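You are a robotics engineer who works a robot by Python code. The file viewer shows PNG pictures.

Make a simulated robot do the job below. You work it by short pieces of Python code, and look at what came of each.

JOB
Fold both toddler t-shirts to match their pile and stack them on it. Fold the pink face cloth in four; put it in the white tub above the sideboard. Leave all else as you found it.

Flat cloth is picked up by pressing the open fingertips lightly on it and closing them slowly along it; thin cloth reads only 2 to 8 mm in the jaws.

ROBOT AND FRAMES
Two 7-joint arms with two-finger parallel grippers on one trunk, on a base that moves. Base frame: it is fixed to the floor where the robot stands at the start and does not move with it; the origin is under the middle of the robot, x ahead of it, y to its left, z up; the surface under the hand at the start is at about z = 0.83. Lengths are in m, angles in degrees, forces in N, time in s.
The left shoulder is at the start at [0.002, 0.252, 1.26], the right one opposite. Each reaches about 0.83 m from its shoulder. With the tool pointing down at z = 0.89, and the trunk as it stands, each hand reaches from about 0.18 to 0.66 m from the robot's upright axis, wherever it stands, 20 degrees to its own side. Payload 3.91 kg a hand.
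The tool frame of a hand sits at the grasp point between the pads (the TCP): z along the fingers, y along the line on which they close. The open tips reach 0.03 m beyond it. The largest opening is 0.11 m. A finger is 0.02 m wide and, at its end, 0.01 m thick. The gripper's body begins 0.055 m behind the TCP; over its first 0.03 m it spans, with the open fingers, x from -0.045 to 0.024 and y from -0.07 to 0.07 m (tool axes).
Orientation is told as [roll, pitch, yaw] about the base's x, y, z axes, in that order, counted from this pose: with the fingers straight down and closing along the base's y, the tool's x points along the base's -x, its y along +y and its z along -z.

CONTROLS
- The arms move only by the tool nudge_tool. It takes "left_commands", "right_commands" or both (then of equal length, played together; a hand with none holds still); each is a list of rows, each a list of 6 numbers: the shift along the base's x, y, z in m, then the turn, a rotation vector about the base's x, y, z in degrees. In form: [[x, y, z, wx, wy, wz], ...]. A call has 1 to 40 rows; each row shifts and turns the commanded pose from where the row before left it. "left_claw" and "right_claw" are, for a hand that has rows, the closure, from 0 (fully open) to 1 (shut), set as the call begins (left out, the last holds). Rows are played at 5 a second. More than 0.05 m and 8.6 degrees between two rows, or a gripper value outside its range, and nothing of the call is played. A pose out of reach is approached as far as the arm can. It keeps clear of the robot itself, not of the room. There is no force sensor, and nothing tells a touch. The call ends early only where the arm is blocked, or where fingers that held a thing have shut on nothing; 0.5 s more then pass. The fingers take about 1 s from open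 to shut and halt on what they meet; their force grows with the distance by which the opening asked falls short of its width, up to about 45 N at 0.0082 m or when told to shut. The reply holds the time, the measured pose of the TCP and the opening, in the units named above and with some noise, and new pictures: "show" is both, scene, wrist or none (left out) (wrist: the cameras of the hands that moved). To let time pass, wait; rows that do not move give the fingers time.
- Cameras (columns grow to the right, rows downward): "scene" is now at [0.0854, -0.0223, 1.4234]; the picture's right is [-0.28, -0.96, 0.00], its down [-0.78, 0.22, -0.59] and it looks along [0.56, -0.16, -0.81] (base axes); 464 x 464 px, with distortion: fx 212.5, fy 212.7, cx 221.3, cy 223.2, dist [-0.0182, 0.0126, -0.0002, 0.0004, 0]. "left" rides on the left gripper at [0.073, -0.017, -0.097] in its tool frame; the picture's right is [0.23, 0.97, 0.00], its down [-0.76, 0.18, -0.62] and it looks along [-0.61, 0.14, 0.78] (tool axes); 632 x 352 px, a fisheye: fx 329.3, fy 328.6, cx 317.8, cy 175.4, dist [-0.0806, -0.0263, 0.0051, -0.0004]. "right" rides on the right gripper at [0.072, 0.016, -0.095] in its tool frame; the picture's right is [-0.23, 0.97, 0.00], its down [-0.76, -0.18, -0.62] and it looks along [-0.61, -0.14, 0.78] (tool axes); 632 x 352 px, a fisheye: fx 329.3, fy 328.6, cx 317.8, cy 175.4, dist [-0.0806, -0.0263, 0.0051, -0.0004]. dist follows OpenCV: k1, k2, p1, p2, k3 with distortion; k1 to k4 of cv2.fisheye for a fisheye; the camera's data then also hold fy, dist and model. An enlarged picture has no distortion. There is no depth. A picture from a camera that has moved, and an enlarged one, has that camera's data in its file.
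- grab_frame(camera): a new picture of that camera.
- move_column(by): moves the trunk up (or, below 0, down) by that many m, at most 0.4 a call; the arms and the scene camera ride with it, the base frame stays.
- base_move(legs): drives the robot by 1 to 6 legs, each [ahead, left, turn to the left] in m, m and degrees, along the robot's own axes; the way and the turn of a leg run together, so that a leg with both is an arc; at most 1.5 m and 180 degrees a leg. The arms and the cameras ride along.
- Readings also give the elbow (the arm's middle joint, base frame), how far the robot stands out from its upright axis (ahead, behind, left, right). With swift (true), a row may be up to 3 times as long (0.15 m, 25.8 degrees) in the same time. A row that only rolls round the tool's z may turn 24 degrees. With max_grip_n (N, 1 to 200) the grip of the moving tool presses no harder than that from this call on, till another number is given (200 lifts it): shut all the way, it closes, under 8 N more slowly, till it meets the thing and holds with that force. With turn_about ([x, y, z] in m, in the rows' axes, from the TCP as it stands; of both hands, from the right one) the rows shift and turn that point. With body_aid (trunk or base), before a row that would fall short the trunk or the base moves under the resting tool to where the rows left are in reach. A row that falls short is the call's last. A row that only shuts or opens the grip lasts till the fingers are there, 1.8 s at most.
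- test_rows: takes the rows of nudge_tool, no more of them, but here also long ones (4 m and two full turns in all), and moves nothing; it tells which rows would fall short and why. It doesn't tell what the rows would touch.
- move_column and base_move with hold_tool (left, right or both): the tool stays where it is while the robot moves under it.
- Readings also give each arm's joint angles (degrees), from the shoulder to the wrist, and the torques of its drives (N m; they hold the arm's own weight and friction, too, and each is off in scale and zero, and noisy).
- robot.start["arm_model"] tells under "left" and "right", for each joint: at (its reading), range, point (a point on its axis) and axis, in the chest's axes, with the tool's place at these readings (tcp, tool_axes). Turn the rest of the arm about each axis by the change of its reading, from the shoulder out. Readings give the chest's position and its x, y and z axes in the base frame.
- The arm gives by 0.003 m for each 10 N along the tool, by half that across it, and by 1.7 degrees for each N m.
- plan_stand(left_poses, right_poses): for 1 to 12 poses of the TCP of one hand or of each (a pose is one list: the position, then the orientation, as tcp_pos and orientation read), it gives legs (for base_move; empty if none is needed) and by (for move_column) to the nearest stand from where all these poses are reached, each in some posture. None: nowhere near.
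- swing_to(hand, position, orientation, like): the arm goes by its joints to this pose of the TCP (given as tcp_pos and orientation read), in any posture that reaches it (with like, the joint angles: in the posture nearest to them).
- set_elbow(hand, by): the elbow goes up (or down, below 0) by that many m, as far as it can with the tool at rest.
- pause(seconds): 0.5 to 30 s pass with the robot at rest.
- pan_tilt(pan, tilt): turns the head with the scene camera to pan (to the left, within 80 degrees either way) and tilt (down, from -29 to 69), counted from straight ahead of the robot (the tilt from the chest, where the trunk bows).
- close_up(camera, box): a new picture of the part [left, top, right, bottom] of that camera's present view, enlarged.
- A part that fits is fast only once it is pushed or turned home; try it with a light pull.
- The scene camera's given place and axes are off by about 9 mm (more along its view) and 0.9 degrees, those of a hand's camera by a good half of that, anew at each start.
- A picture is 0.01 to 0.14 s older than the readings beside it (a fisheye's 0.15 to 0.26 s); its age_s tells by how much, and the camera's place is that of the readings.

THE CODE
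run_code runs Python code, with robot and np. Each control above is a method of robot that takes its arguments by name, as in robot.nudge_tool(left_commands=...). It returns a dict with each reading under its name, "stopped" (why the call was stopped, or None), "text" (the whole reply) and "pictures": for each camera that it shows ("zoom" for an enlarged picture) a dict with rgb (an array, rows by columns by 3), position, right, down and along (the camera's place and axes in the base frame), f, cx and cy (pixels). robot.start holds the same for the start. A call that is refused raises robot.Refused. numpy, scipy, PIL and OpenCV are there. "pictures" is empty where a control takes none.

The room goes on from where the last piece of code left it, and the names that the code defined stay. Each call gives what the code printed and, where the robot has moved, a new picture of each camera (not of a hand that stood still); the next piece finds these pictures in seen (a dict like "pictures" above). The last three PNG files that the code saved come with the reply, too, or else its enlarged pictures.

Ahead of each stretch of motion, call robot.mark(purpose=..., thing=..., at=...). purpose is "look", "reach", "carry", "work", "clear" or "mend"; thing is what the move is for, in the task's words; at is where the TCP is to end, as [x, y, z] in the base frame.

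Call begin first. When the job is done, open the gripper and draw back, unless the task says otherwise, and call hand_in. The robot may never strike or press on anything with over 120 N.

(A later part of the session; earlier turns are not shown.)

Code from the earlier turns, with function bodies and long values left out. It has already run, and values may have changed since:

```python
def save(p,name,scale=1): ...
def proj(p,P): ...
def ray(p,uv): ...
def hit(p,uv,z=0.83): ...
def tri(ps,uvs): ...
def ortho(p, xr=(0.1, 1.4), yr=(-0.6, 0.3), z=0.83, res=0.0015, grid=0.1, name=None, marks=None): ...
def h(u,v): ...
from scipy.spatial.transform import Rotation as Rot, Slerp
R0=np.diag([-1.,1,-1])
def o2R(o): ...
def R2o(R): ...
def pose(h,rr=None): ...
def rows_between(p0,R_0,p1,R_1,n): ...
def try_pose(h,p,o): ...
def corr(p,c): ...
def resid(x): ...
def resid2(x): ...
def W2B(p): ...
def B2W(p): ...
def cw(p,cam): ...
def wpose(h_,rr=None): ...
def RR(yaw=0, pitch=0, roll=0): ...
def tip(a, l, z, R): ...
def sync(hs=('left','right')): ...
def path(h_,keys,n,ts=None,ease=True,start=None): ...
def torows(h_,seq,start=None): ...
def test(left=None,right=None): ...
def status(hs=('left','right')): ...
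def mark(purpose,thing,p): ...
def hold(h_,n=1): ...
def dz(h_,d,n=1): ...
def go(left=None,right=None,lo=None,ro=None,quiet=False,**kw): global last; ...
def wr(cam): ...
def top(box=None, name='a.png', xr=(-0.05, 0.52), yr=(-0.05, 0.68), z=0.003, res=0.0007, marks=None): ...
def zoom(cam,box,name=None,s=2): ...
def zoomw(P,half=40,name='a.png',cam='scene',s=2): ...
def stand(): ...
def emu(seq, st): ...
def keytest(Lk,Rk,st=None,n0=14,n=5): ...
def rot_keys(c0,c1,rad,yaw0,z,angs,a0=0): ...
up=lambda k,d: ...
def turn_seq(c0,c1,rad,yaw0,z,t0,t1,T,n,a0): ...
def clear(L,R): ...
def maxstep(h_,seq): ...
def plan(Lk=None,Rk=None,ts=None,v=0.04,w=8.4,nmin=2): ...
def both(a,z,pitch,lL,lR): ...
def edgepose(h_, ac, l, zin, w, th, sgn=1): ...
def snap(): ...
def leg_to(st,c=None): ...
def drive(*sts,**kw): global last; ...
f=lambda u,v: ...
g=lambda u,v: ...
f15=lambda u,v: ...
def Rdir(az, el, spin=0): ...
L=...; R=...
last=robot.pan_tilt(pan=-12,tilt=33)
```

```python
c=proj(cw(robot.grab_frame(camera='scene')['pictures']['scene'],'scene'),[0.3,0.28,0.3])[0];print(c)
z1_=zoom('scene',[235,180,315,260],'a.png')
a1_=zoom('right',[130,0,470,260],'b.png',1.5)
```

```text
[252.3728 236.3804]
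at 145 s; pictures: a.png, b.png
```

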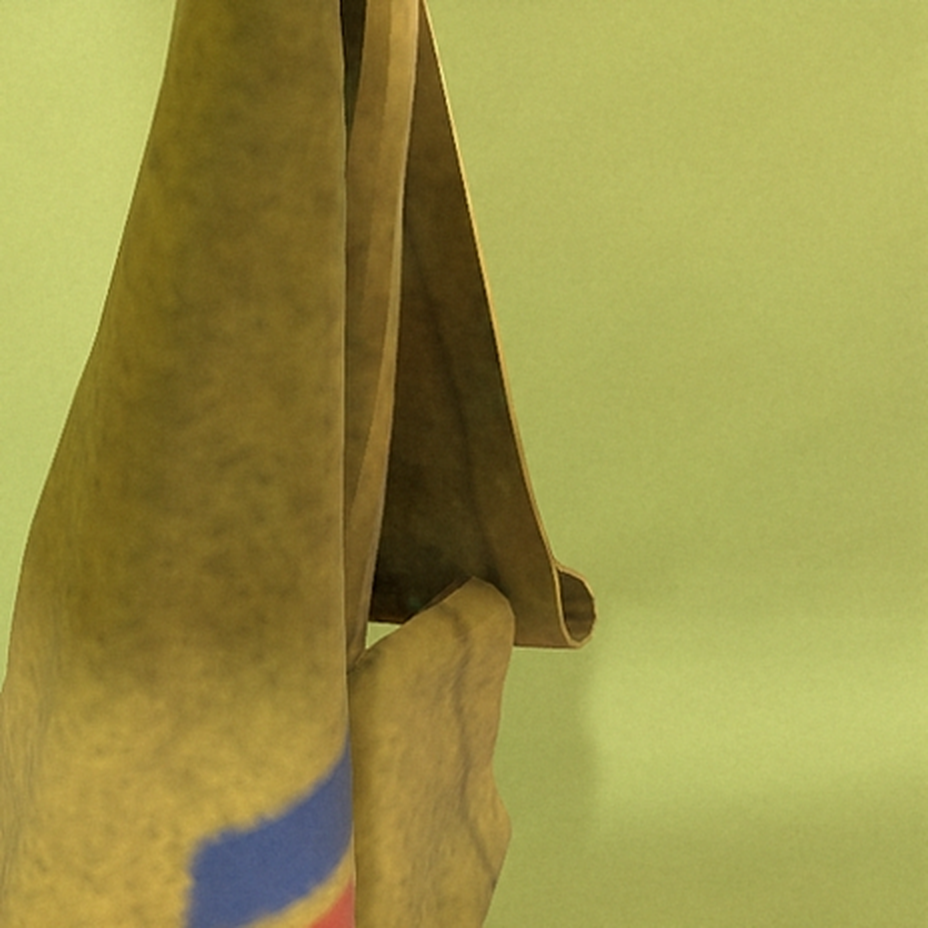

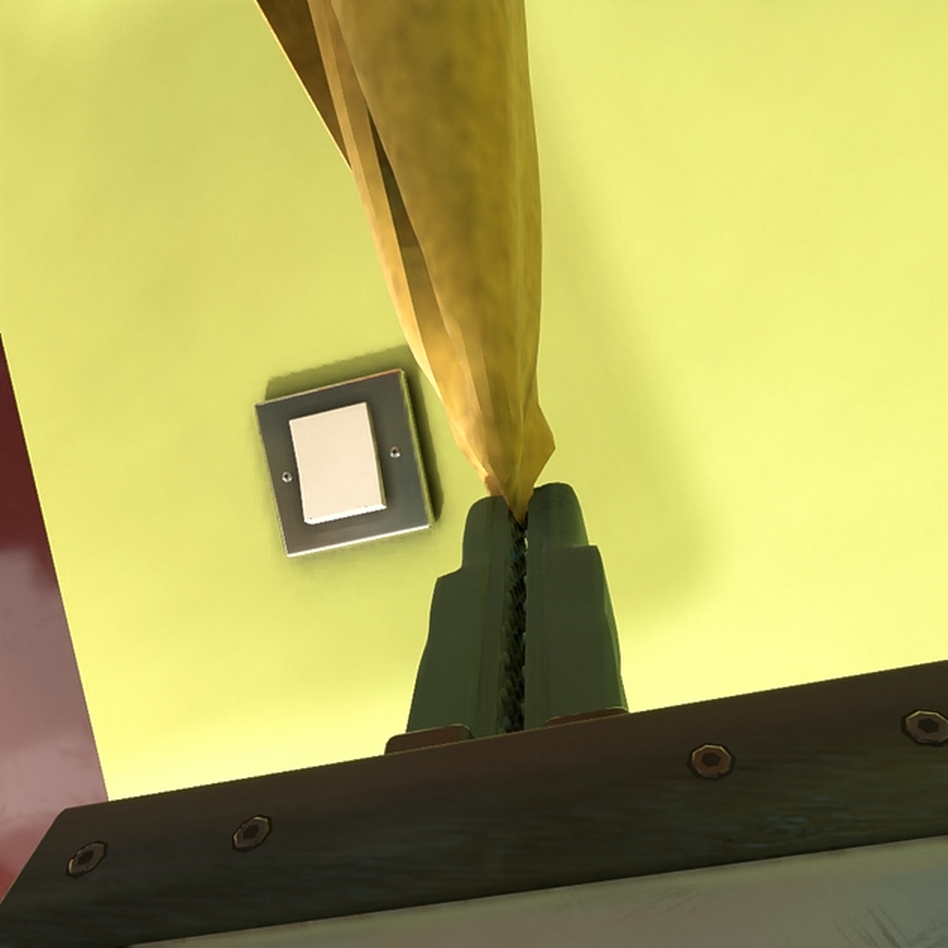

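```python
P=wpose('right')[0]+wpose('right')[1]@[0,0,0.03]
d=ray(z1_,h(580,620))[0]
for t in np.arange(0.5,0.66,0.02): X=z1_['position']+d*t;print(round(t,2),X,round(np.linalg.norm(X-P),3))
Rk=[tip(0.29,0.28,0.52,Rdir(25,45,30)),tip(0.28,0.28,0.505,Rdir(45,55,70)),tip(0.27,0.28,0.50,Rdir(55,62,105)),tip(0.27,0.28,0.50,Rdir(60,65,135))]
_,R=plan(None,Rk,v=0.03);print(len(R));test(None,R)
```

```text
0.5 [0.285  0.2078 0.3307] 0.216
0.52 [0.3012 0.2053 0.3193] 0.227
0.54 [0.3175 0.2028 0.308 ] 0.239
0.56 [0.3338 0.2003 0.2966] 0.252
0.58 [0.35   0.1978 0.2853] 0.266
0.6 [0.3663 0.1953 0.2739] 0.281
0.62 [0.3826 0.1928 0.2625] 0.297
0.64 [0.3989 0.1903 0.2512] 0.313
0.66 [0.4151 0.1878 0.2398] 0.329
28
max step [(np.float64(0.002), np.float64(8.2))] every row is in reach
at 145 s; pictures: scene
```

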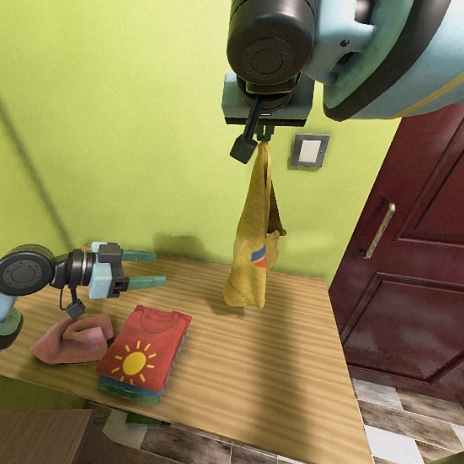

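```python
go(None,R)
last=robot.pause(seconds=0.8)
z=zoomw([0.27,0.30,0.26],115,'a.png')
a=zoom('left',[100,0,520,240],'b.png',1.5)
```

```text
t 150.8
right tip [0.2689 0.2797 0.5033] err mm [-1.  -0.   3.4] rot 0.6 open 0.0027 tq [17.45, -3.49, 7.83, -1.94, -0.15, -0.08, -0.32] elb [ 0.17 -0.06  0.56]
at 153 s; pictures: scene, right, a.png, b.png
```

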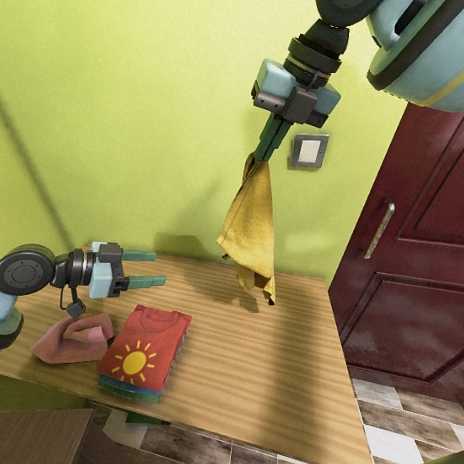

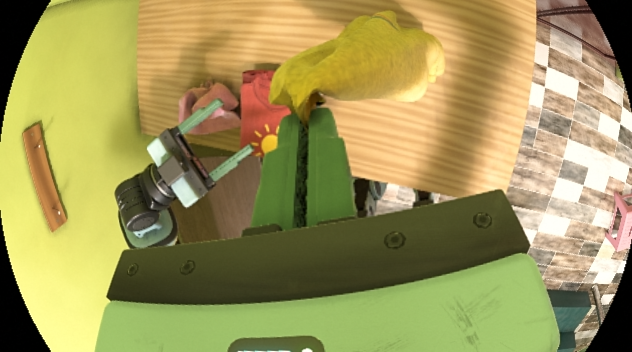

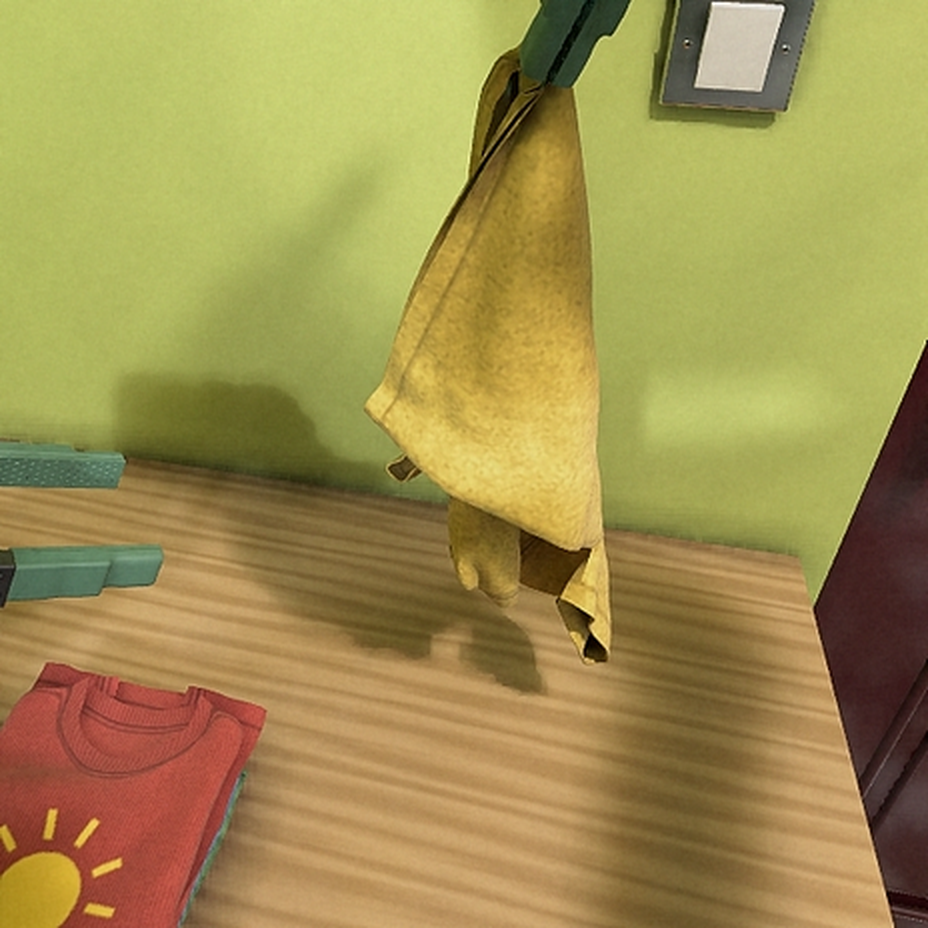

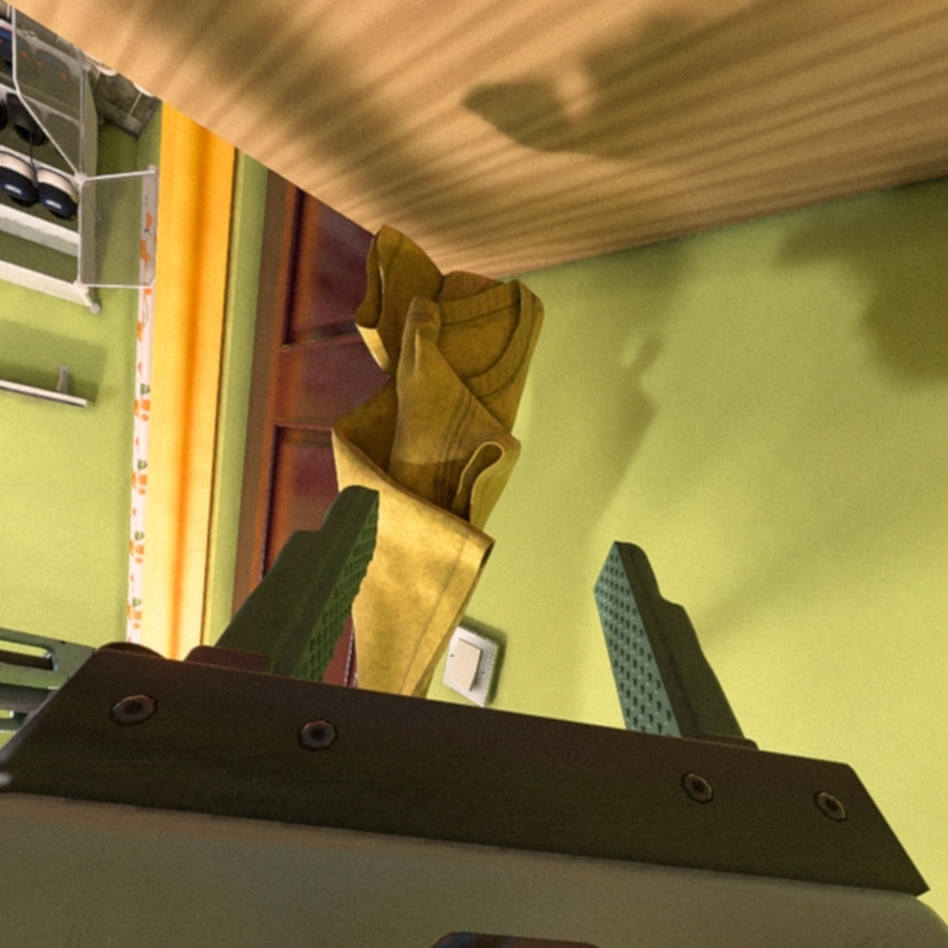

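```python
Cn,e=tri([z,a],[h(365,408),f15(493,542)]);print('corner',Cn,e)
Sd,e=tri([z,a],[h(585,550),f15(333,432)]);print('side',Sd,e)
print('sleeve',tri([z,a],[h(398,474),f15(503,445)]))
print('stitch end',tri([z,a],[h(381,423),f15(469,530)]))
d=ray(z,h(440,245))[0]
a2=zoom('left',[240,30,400,190],'b.png',1.5);z2_=zoomw(Cn,40,'a.png')
print('corner',tri([z2_,a2],[proj(z2_,Cn)[0],proj(a2,Cn)[0]]),proj(z2_,Cn)*2,proj(a2,Cn)*1.5)
```

```text
corner [0.2825 0.3671 0.2846] [0.0008, 0.0008]
side [0.2429 0.226  0.2354] [0.0032, 0.0032]
sleeve (array([0.2926, 0.3479, 0.2257]), [0.0023, 0.0023])
stitch end (array([0.2735, 0.3547, 0.2811]), [0.0001, 0.0001])
corner (array([0.2825, 0.3671, 0.2846]), [0.0, 0.0]) [[464.8666 463.0984]] [[413.2517 594.265 ]]
at 154 s; pictures: b.png, a.png
```

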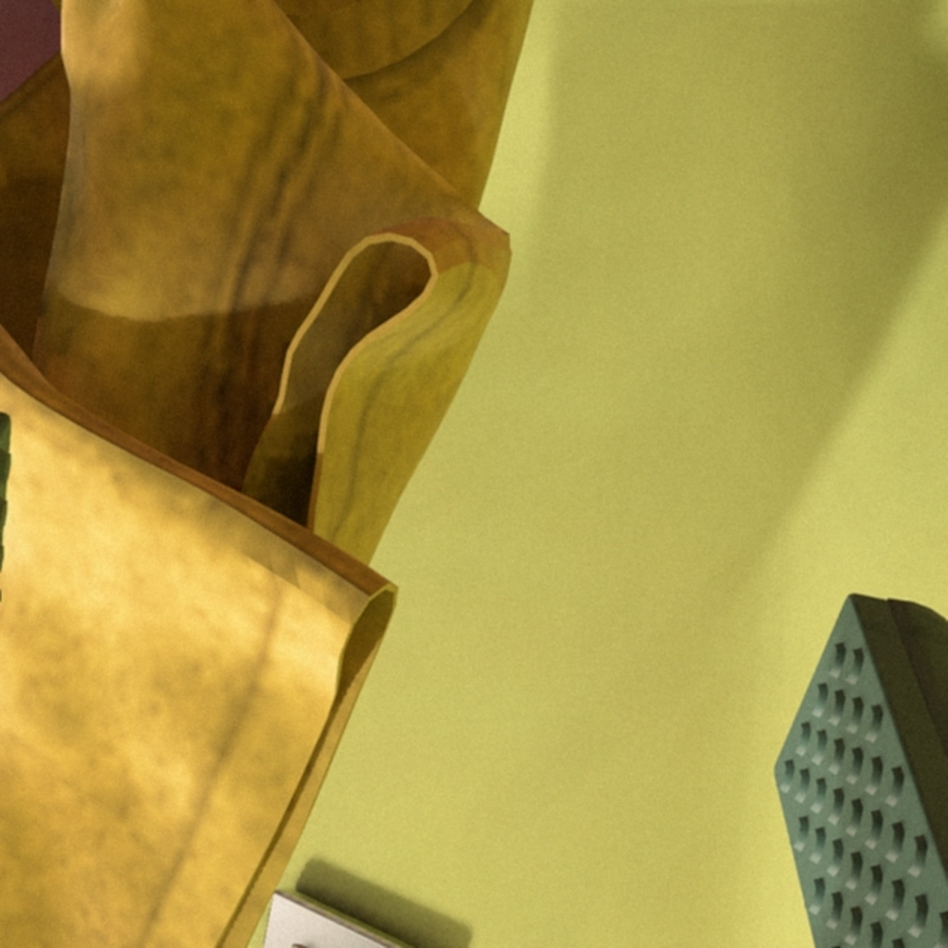

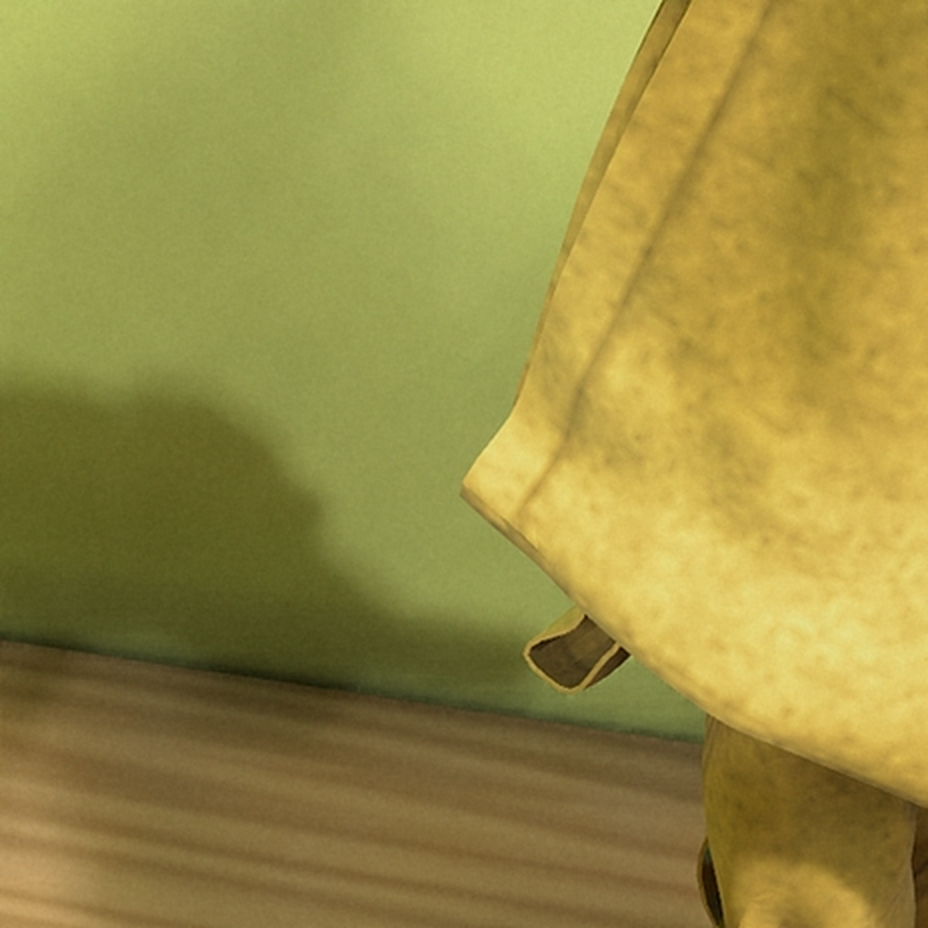

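```python
Rl=Rdir(-83,20)
mark('reach','yellow toddler t-shirt, second hem corner',tip(0.23,0.335,0.29,Rl))
L,R=plan([tip(0.222,0.42,0.318,Rl)],[tip(0.27,0.28,0.50,Rdir(70,66,160))],v=0.03,w=5)
clear(L,R);test(L,R)
go(L,R,lo=0.05)
last=robot.pause(seconds=0.6)
z=zoomw([0.235,0.35,0.28],55,'a.png')
a=zoom('left',[200,0,440,230],'b.png',1.5)
```

```text
min hand distance 0.365, nearest to wall a=0.348
max step [(np.float64(0.012), np.float64(4.6)), (np.float64(0.0), np.float64(4.8))] every row is in reach
t 156.0
left tip [0.2216 0.4192 0.3215] err mm [-0.5 -0.8  3.6] rot 0.3 open 0.0498 tq [21.44, 0.07, 5.18, 2.78, 0.74, 0.67, 0.06] elb [-0.09  0.66  0.29]
right tip [0.2691 0.2793 0.5031] err mm [-1.  -0.6  3.1] rot 0.4 open 0.0027 tq [16.65, -2.49, 8.29, -1.08, -0.04, 0.05, -0.22] elb [ 0.18 -0.06  0.54]
at 157 s; pictures: scene, right, left, a.png, b.png
```

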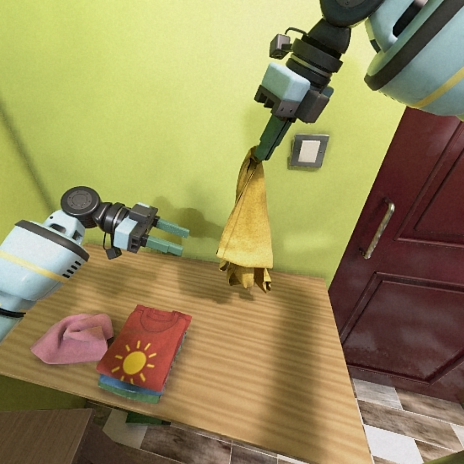

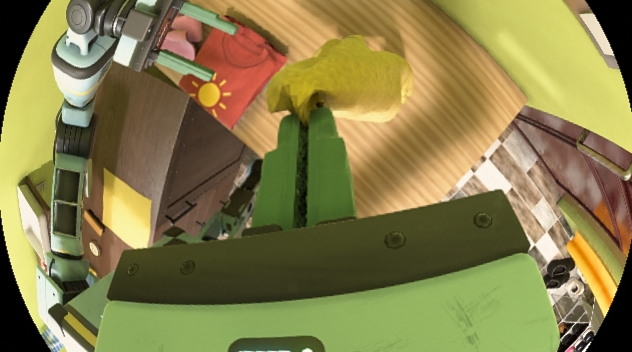

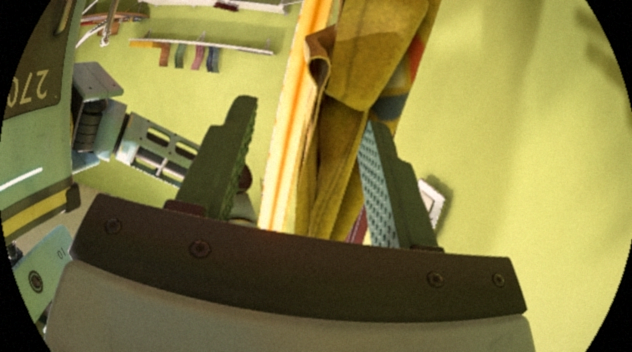

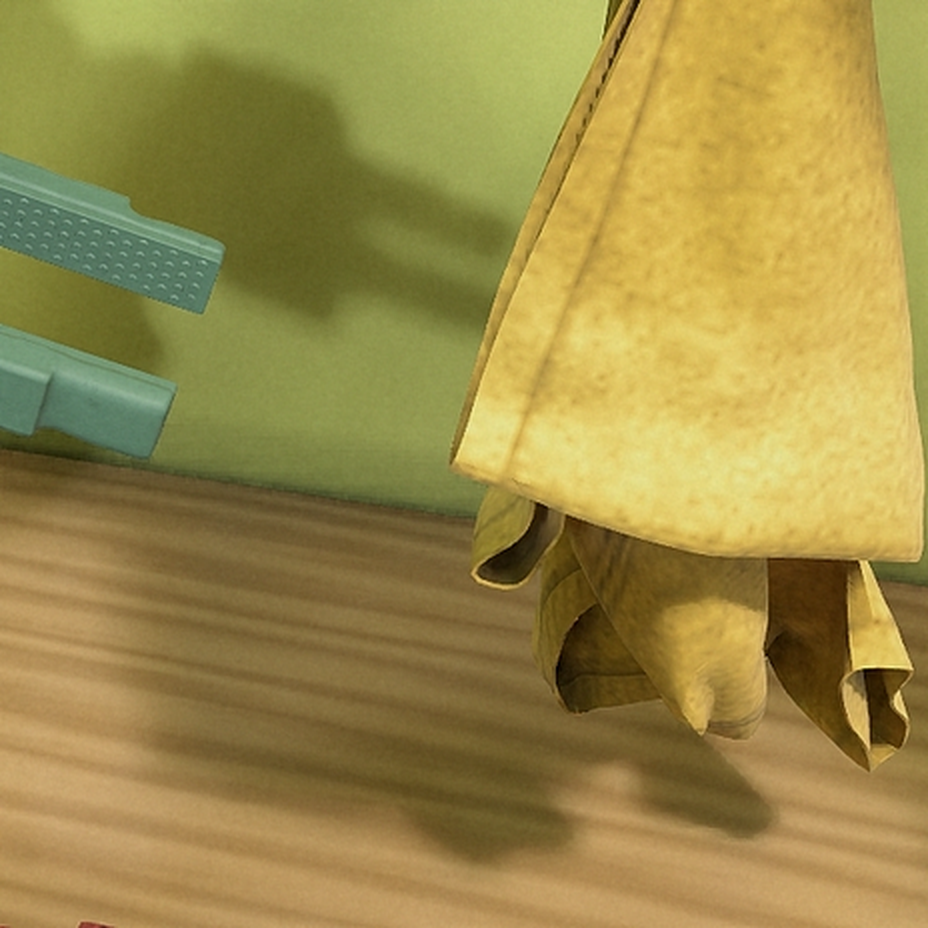

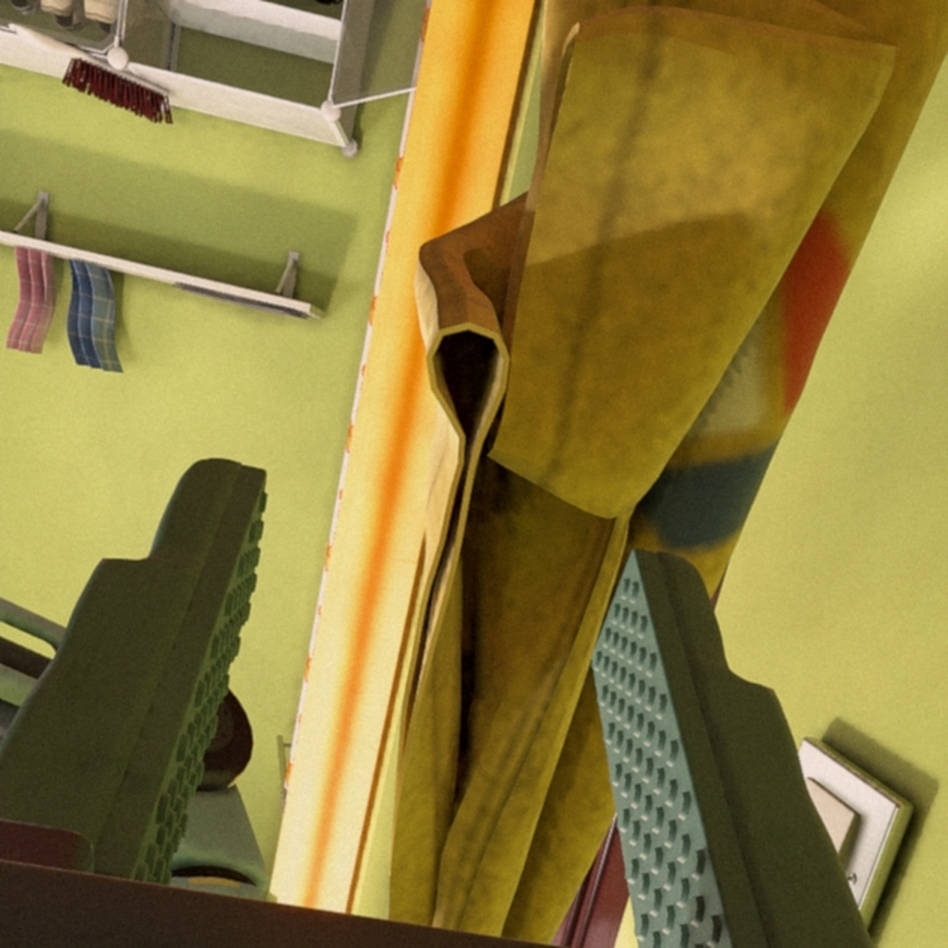

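```python
Cn,e=tri([z,a],[h(452,466),f15(468,328)]);print('corner',Cn,e)
print('side end',tri([z,a],[h(921,558),f15(421,246)]))
print('cuff',tri([z,a],[h(476,572),f15(577,27)]))
print('hem up',tri([z,a],[h(520,265),f15(428,640)]))
d=ray(a,f15(490,456))[0]
for t in (0.24,0.26,0.28,0.30): print(a['position']+d*t)
print(a['position'])
```

```text
corner [0.2311 0.3541 0.2851] [0.0025, 0.0025]
side end (array([0.2413, 0.226 , 0.2622]), [0.0009, 0.0009])
cuff (array([0.2418, 0.3498, 0.2323]), [0.0007, 0.0007])
hem up (array([0.2397, 0.3383, 0.3496]), [0.003, 0.003])
[0.2482 0.3312 0.3105]
[0.2531 0.3119 0.3116]
[0.2581 0.2925 0.3128]
[0.263  0.2732 0.3139]
[0.1891 0.5634 0.2971]
at 157 s; pictures: none, as the robot has not moved
```

```python
sync()
L,_=plan([tip(0.227,0.375,0.303,Rl),tip(0.232,0.330,0.294,Rl)],None,v=0.016)
go(L,None,lo=0.026)
z=zoomw([0.235,0.35,0.28],45,'a.png')
a=zoom('left',[240,30,400,190],'b.png',1.5)
```

```text
t 159.1
left tip [0.2318 0.3293 0.2934] err mm [-0.3 -0.6 -0.7] rot 0.3 open 0.0258 tq [20.45, -1.76, 5.44, 3.6, 0.76, 0.69, 0.05] elb [-0.07  0.62  0.27]
at 160 s; pictures: scene, left, a.png, b.png
```

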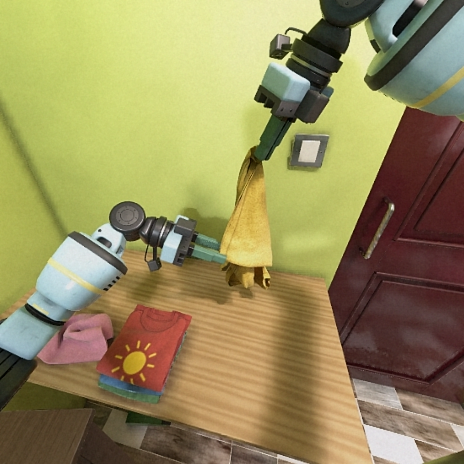

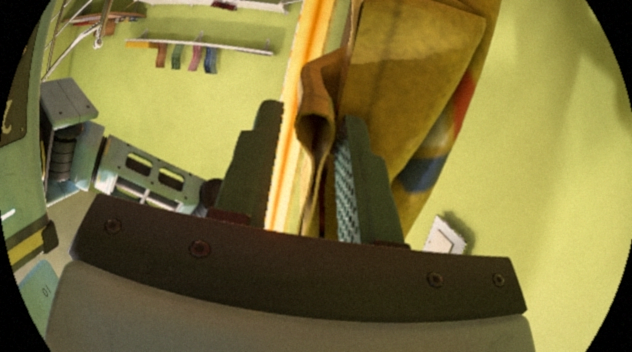

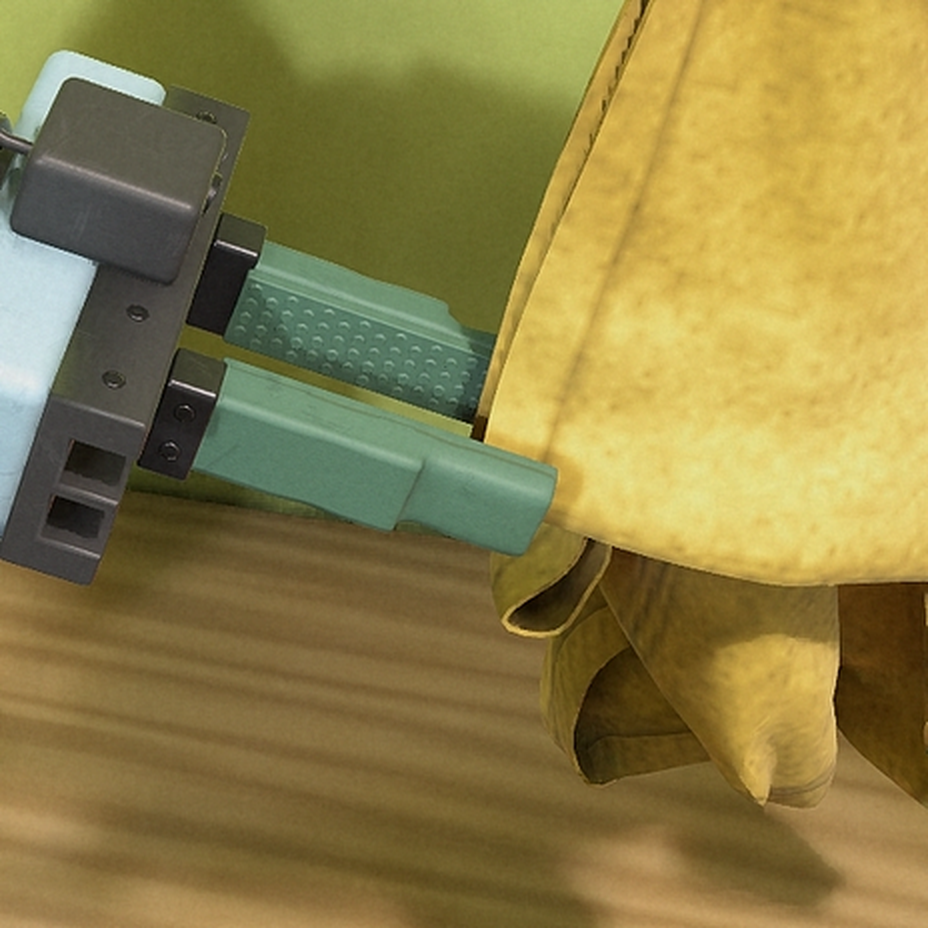

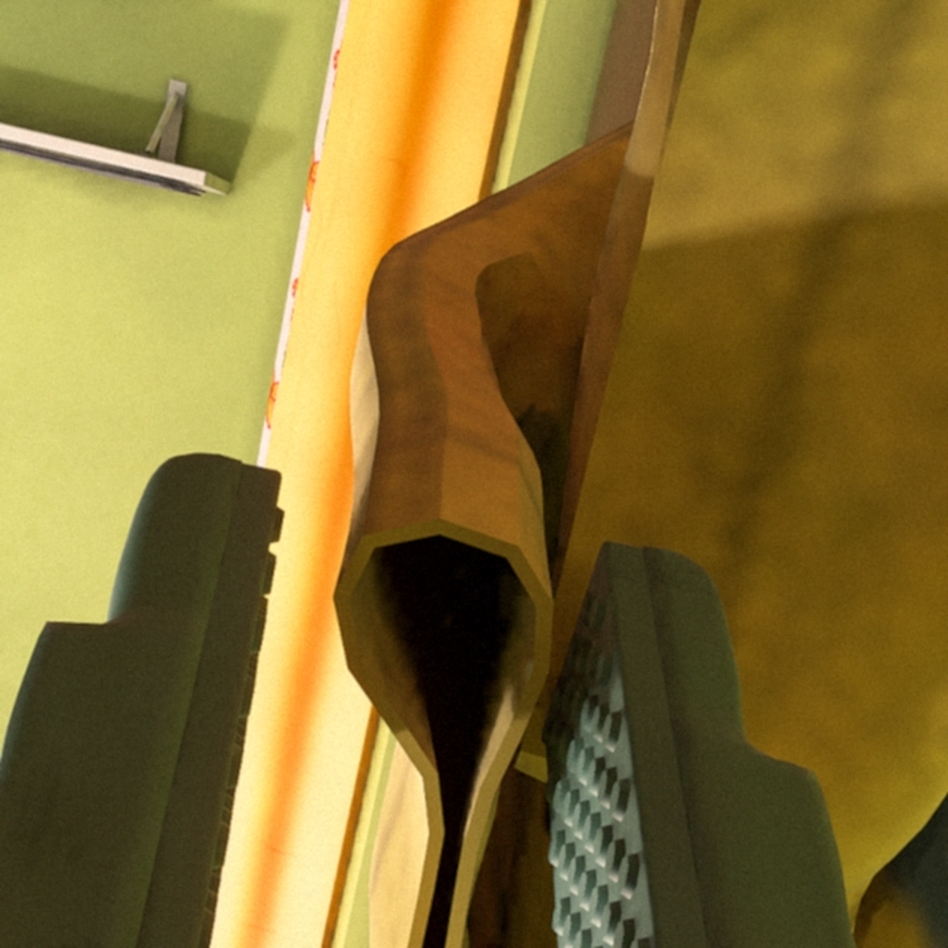

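```python
go(hold('left'),None,lo=0)
a=zoom('left',[240,30,400,190],'b.png',1.2)
Lk=[tip(0.17,0.34,0.36,Rdir(-70,35)),tip(0.10,0.31,0.44,Rdir(-45,50,10)),tip(0.085,0.29,0.47,Rdir(-30,55,15))]
Rk=[tip(0.29,0.28,0.495,Rdir(70,64,115)),tip(0.315,0.285,0.48,Rdir(68,58,60)),tip(0.325,0.29,0.47,Rdir(68,52,20))]
L,R=plan(Lk,Rk,v=0.03,ts=[1,2,2.8]);print(len(L));clear(L,R);test(L,R)
```

```text
t 160.4
left tip [0.2317 0.3295 0.2936] err mm [-0.4 -0.4 -0.5] rot 0.3 open 0.0024 tq [20.03, -1.8, 5.25, 3.42, 0.72, 0.69, 0.03] elb [-0.07  0.62  0.27]
24
min hand distance 0.271, nearest to wall a=0.388
max step [(np.float64(0.02), np.float64(5.2)), (np.float64(0.005), np.float64(8.4))] every row is in reach
at 161 s; pictures: scene, left, b.png
```

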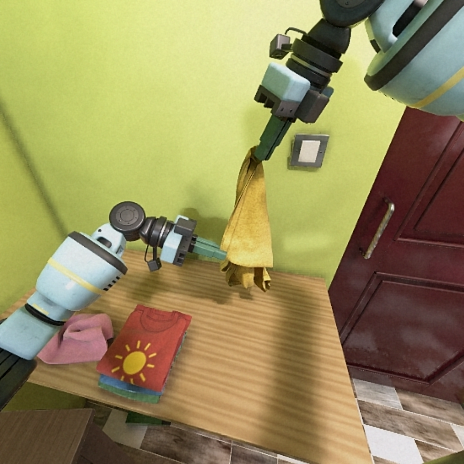

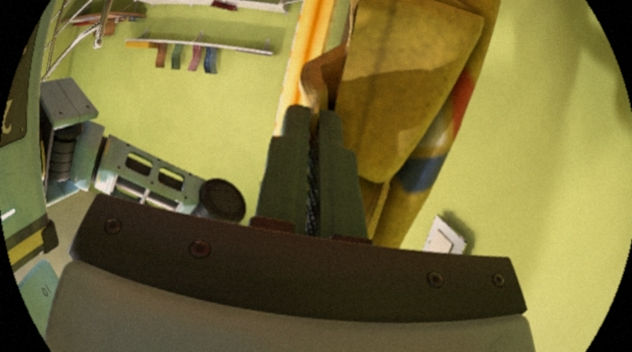

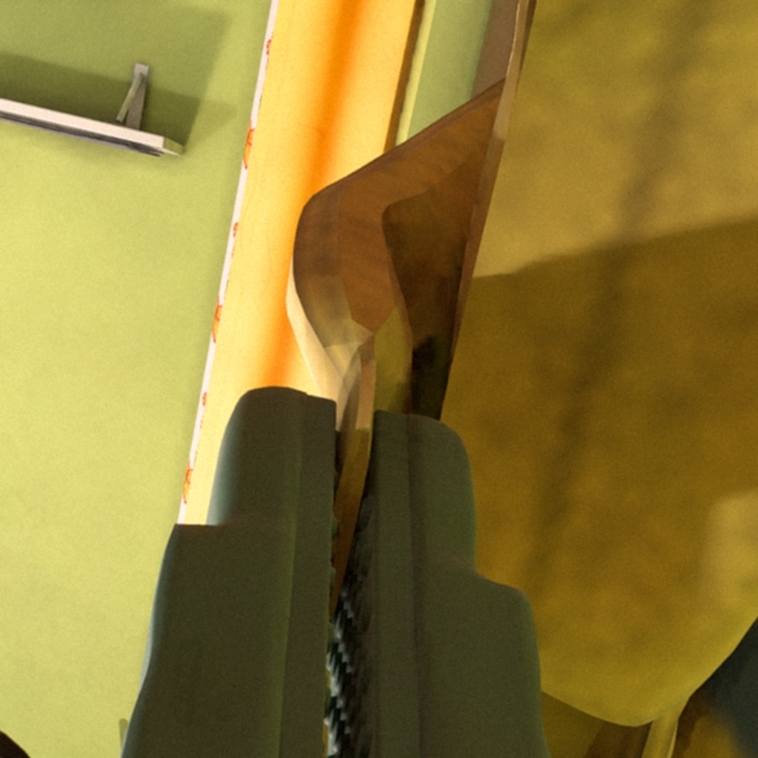

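```python
Lk=[tip(0.175,0.335,0.36,Rdir(-70,35)),tip(0.125,0.32,0.44,Rdir(-45,50,10)),tip(0.12,0.31,0.485,Rdir(-30,55,15))]
Rk=[tip(0.285,0.285,0.50,Rdir(70,64,115)),tip(0.31,0.30,0.495,Rdir(68,58,60)),tip(0.33,0.31,0.485,Rdir(68,52,20))]
L,R=plan(Lk,Rk,v=0.03,ts=[1,2,2.8])
tp=lambda k:k[0]+k[1]@[0,0,0.03]
print(np.round([np.linalg.norm(tp(a)-tp(b)) for a,b in zip(L,R)],3));test(L,R)
mark('work','yellow toddler t-shirt, spread it out',L[-1])
go(L,R)
z=zoomw([0.23,0.31,0.25],135,'a.png')
```

```text
[0.215 0.212 0.208 0.204 0.2   0.196 0.192 0.188 0.186 0.183 0.182 0.183 0.185 0.188 0.191 0.194 0.195 0.197 0.2   0.202 0.204 0.206 0.208 0.21 ]
max step [(np.float64(0.017), np.float64(5.2)), (np.float64(0.004), np.float64(8.4))] every row is in reach
t 165.7
left tip [0.1202 0.3099 0.4851] err mm [ 0.2 -0.1  0. ] rot 0.1 open 0.0024 tq [15.55, 1.35, 6.78, -2.53, -0.54, 0.65, 0.03] elb [-0.04  0.63  0.5 ]
right tip [0.3295 0.3101 0.4851] err mm [-0.5  0.   0.1] rot 0.4 open 0.0027 tq [17.15, -3.35, 9.13, -1.4, 0.01, 0.29, -0.15] elb [ 0.17 -0.08  0.53]
at 166 s; pictures: scene, right, left, a.png
```

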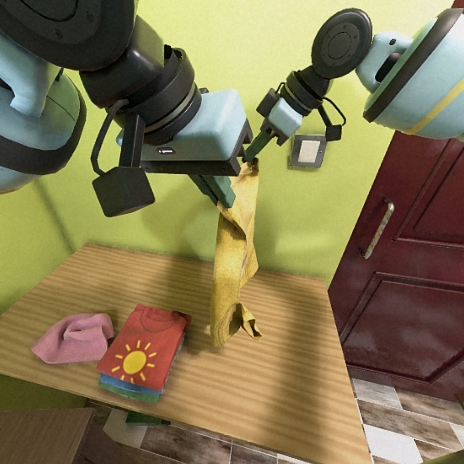

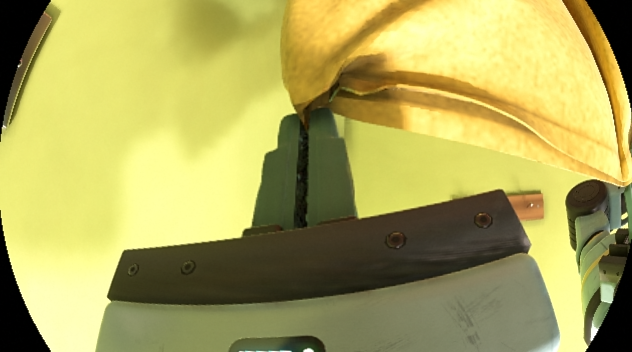

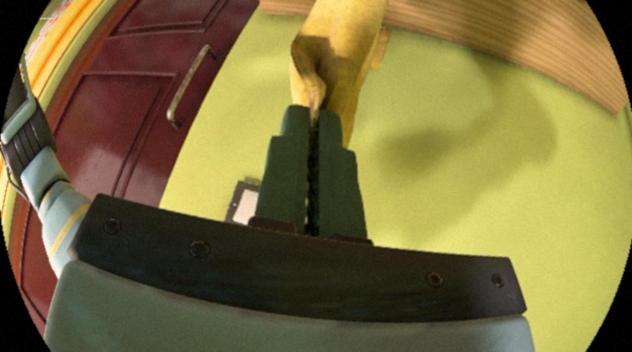

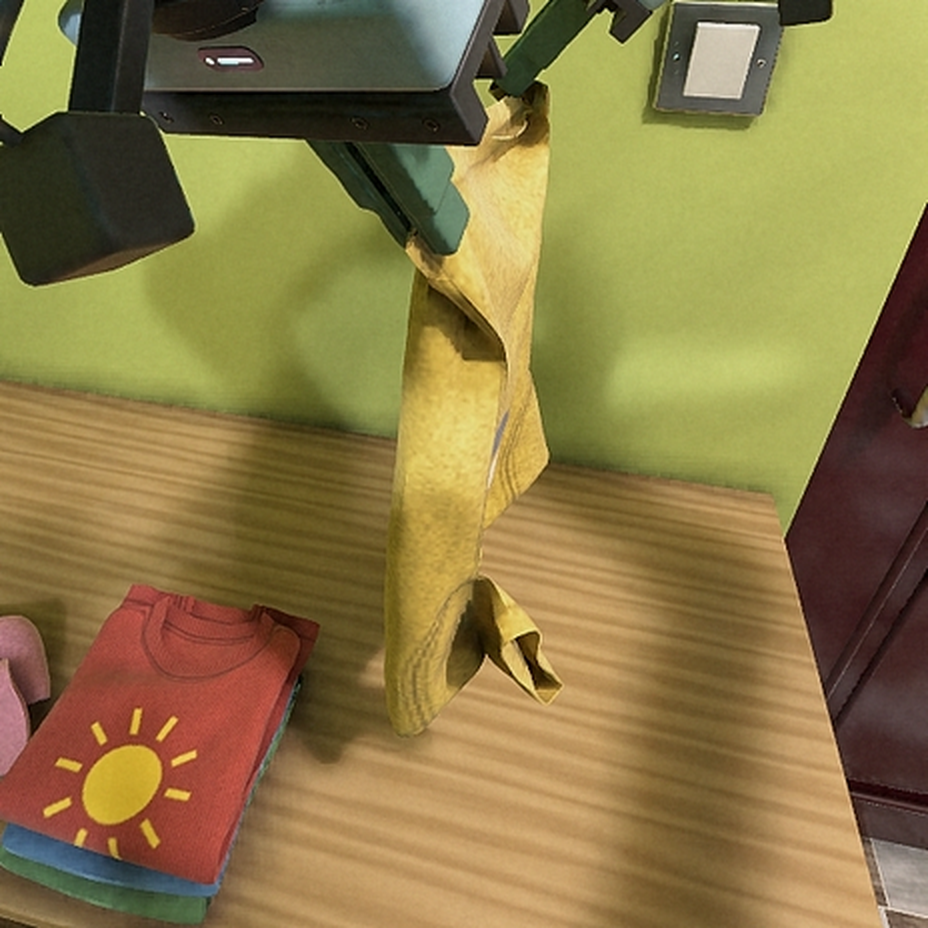

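```python
a=zoom('right',[200,0,632,300],'a.png',1.5)
b=zoom('left',[100,0,520,240],'b.png',1.5)
```

```text
at 168 s; pictures: a.png, b.png
```

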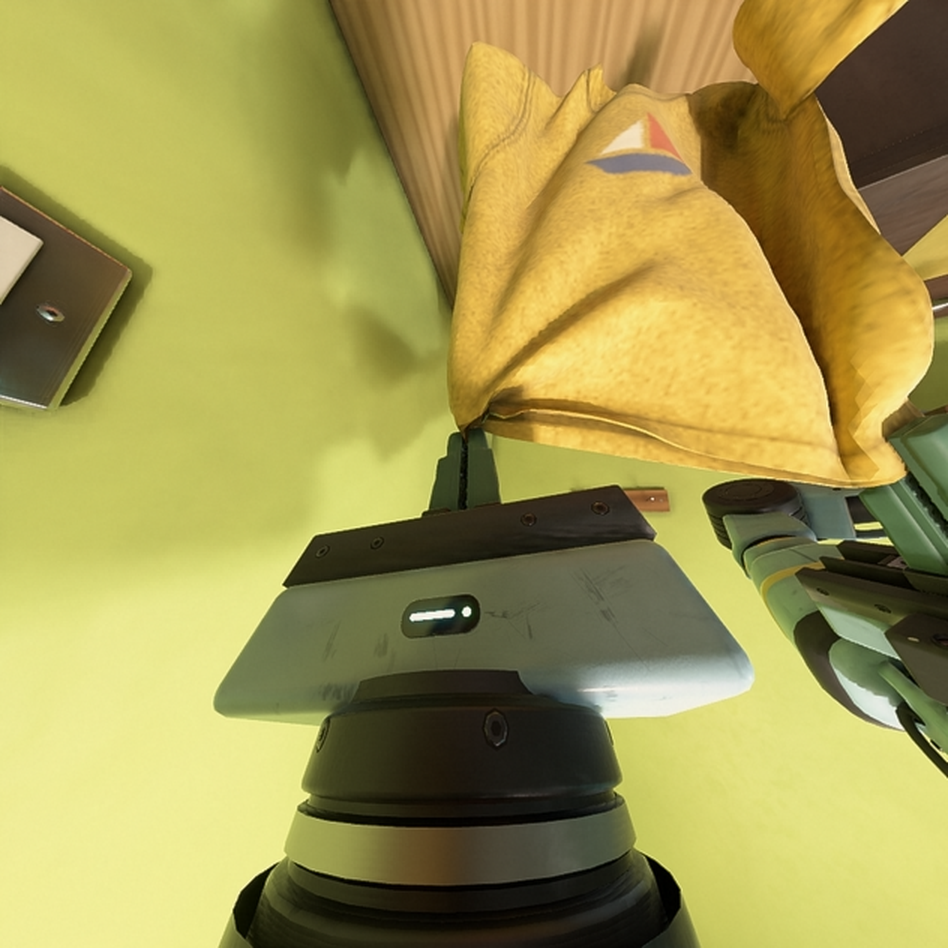

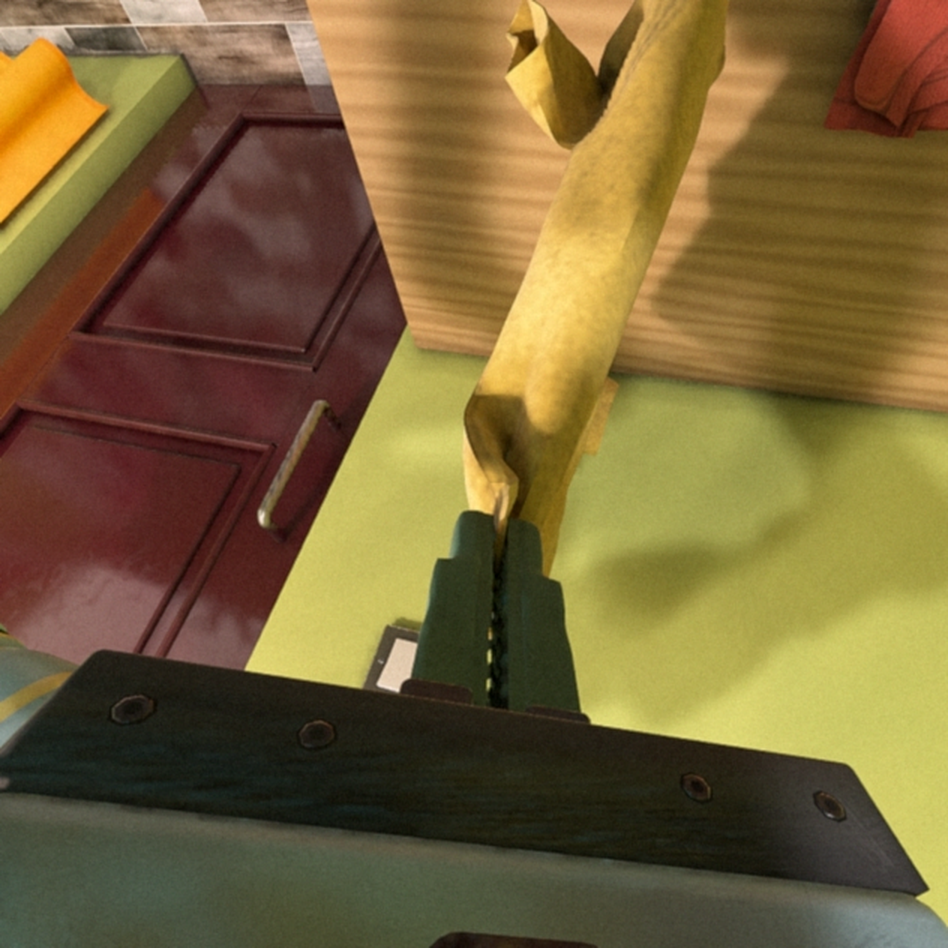

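```python
AL,AR=0.113,0.338
def lay_keys(rollL=(0,0,0,0,0)):
    pts=[(0.405,0.425),(0.375,0.35),(0.27,0.22),(0.13,0.09),(0.03,0.02)]
    return [tip(AL,l,z,RR(0,3,r_)) for (l,z),r_ in zip(pts,rollL)],[tip(AR,l,z,Rdir(88,50)) for l,z in pts]
for st in ((-0.25,0.20,0),(-0.25,0.15,0),(-0.24,0.17,-8),(-0.25,0.12,0),(-0.28,0.15,0)):
  for rl in ((0,0,0,0,0),(-15,-10,-5,-5,-10)):
    Lk,Rk=lay_keys(rl);print(rl[0],end=' ');keytest(Lk,Rk,st,n0=12,n=6)
```

```text
0 [-0.25  0.2   0.  ] left hand would fall short: row 36 (row 36: the arm would meet the robot's body; short by 0.01 m and 0.0 degrees; the last pose is in reach with the trunk moved by -0.05 m; with body_aid the robot looks for a place from which the rows are in reach)
right hand would fall short: row 11, 12 (row 11: the arm would meet the robot's body; short by 0.026 m and 2.0 degrees; another posture of the arm reaches the last pose; with body_aid the robot looks for a place from which the rows are in reach)
-15 [-0.25  0.2   0.  ] right hand would fall short: row 11, 12 (row 11: the arm would meet the robot's body; short by 0.026 m and 2.0 degrees; another posture of the arm reaches the last pose; with body_aid the robot looks for a place from which the rows are in reach)
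0 [-0.25  0.15  0.  ] right hand would fall short: row 10, 11, 12 (row 10: the arm is stretched; short by 0.023 m and 2.0 degrees; another posture of the arm reaches the last pose; with body_aid the robot looks for a place from which the rows are in reach)
-15 [-0.25  0.15  0.  ] right hand would fall short: row 10, 11, 12 (row 10: the arm is stretched; short by 0.023 m and 2.0 degrees; another posture of the arm reaches the last pose; with body_aid the robot looks for a place from which the rows are in reach)
0 [-0.24  0.17 -8.  ] right hand would fall short: row 10, 11, 12 (row 10: the arm would meet the robot's body; short by 0.036 m and 3.0 degrees; the last pose is in reach with the trunk moved by -0.1 m; with body_aid the robot looks for a place from which the rows are in reach)
-15 [-0.24  0.17 -8.  ] right hand would fall short: row 10, 11, 12 (row 10: the arm would meet the robot's body; short by 0.036 m and 3.0 degrees; the last pose is in reach with the trunk moved by -0.1 m; with body_aid the robot looks for a place from which the rows are in reach)
0 [-0.25  0.12  0.  ] right hand would fall short: row 9, 10, 11, 12 (row 9: the arm would meet the robot's body; short by 0.004 m and 0.0 degrees; another posture of the arm reaches the last pose; with body_aid the robot looks for a place from which the rows are in reach)
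-15 [-0.25  0.12  0.  ] right hand would fall short: row 9, 10, 11, 12 (row 9: the arm would meet the robot's body; short by 0.004 m and 0.0 degrees; another posture of the arm reaches the last pose; with body_aid the robot looks for a place from which the rows are in reach)
0 [-0.28  0.15  0.  ] right hand would fall short: row 9, 10, 11, 12 (row 9: the arm would meet the robot's body; short by 0.014 m and 1.0 degrees; the last pose is in reach with the trunk moved by -0.1 m; with body_aid the robot looks for a place from which the rows are in reach)
-15 [-0.28  0.15  0.  ] right hand would fall short: row 9, 10, 11, 12 (row 9: the arm would meet the robot's body; short by 0.014 m and 1.0 degrees; the last pose is in reach with the trunk moved by -0.1 m; with body_aid the robot looks for a place from which the rows are in reach)
at 168 s; pictures: scene
```

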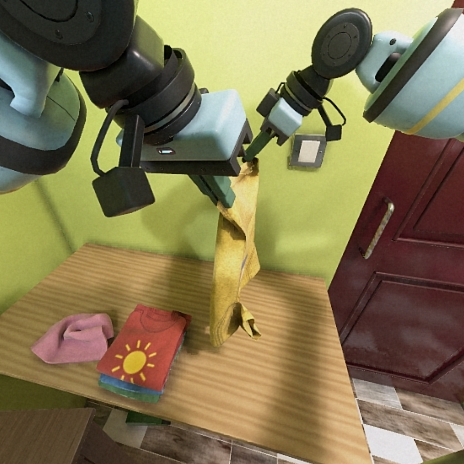

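```python
def lay_keys(az0=65,el0=35):
    pts=[(0.405,0.425),(0.375,0.35),(0.27,0.22),(0.13,0.09),(0.03,0.02)]
    Ls=[tip(AL,l,z,RR(0,3,r_)) for (l,z),r_ in zip(pts,(-8,-5,0,-3,-10))]
    Rs=[tip(AR,l,z,Rdir(az,el)) for (l,z),az,el in zip(pts,(az0,az0+8,80,88,88),(el0,el0+3,45,48,50))]
    return Ls,Rs
for st in ((-0.25,0.20,0),(-0.245,0.205,3),(-0.23,0.20,3)):
  for o in ((65,35),(75,30),(55,45)):
    Lk,Rk=lay_keys(*o);print(o,end=' ');keytest(Lk,Rk,st,n0=12,n=6)
```

```text
(65, 35) [-0.25  0.2   0.  ] every row is in reach
(75, 30) [-0.25  0.2   0.  ] every row is in reach
(55, 45) [-0.25  0.2   0.  ] every row is in reach
(65, 35) [-0.24  0.2   3.  ] every row is in reach
(75, 30) [-0.24  0.2   3.  ] every row is in reach
(55, 45) [-0.24  0.2   3.  ] every row is in reach
(65, 35) [-0.23  0.2   3.  ] every row is in reach
(75, 30) [-0.23  0.2   3.  ] every row is in reach
(55, 45) [-0.23  0.2   3.  ] every row is in reach
at 168 s; pictures: scene
```

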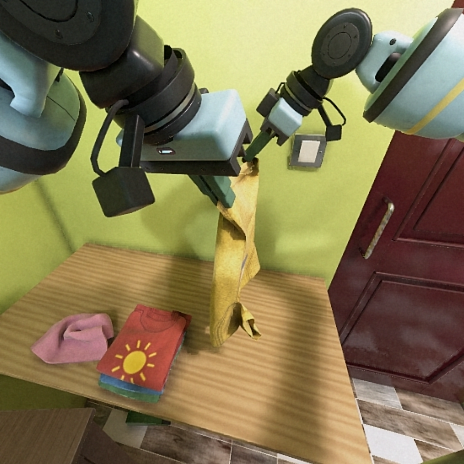

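```python
L,R=plan([tip(AL,0.37,0.46,RR(0,5,-6))],[tip(AR-0.002,0.37,0.46,Rdir(68,36))],v=0.02,w=5)
clear(L,R);test(L,R)
go(L,R)
drive((-0.245,0.20,1),hold_tool='both');status()
z=zoomw([0.23,0.37,0.23],135,'a.png')
a=zoom('right',[200,0,632,300],'b.png',1.5)
```

```text
min hand distance 0.207, nearest to wall a=0.385
max step [(np.float64(0.007), np.float64(4.7)), (np.float64(0.007), np.float64(2.9))] every row is in reach
t 171.1
left tip [0.1129 0.3704 0.4596] err mm [-0.1  0.3 -0.4] rot 0.2 open 0.0024 tq [18.44, 3.15, 6.56, -4.36, -0.03, 0.08, 0.02] elb [-0.07  0.61  0.58]
right tip [0.3358 0.3701 0.4598] err mm [-0.2  0.  -0.3] rot 0.6 open 0.0027 tq [18.23, -2.03, 10.07, -1.0, -0.18, 0.3, -0.11] elb [ 0.18 -0.08  0.51]
t 175.3 stand [-0.2452  0.1954  1.2   ] None ['stands out: [0.61, 0.28, 0.51, 0.31]']
left tip [0.1138 0.3693 0.46  ] err mm [0. 0. 0.] rot 0.0 open 0.0024 tq [16.11, -1.41, 6.73, -4.02, 0.07, 0.3, 0.03] elb [-0.    0.64  0.56]
right tip [0.3365 0.3691 0.4608] err mm [0. 0. 0.] rot 0.0 open 0.0027 tq [22.1, 0.6, 7.94, 0.25, 0.22, 0.41, -0.14] elb [ 0.09 -0.03  0.5 ]
at 176 s; pictures: scene, right, left, a.png, b.png
```

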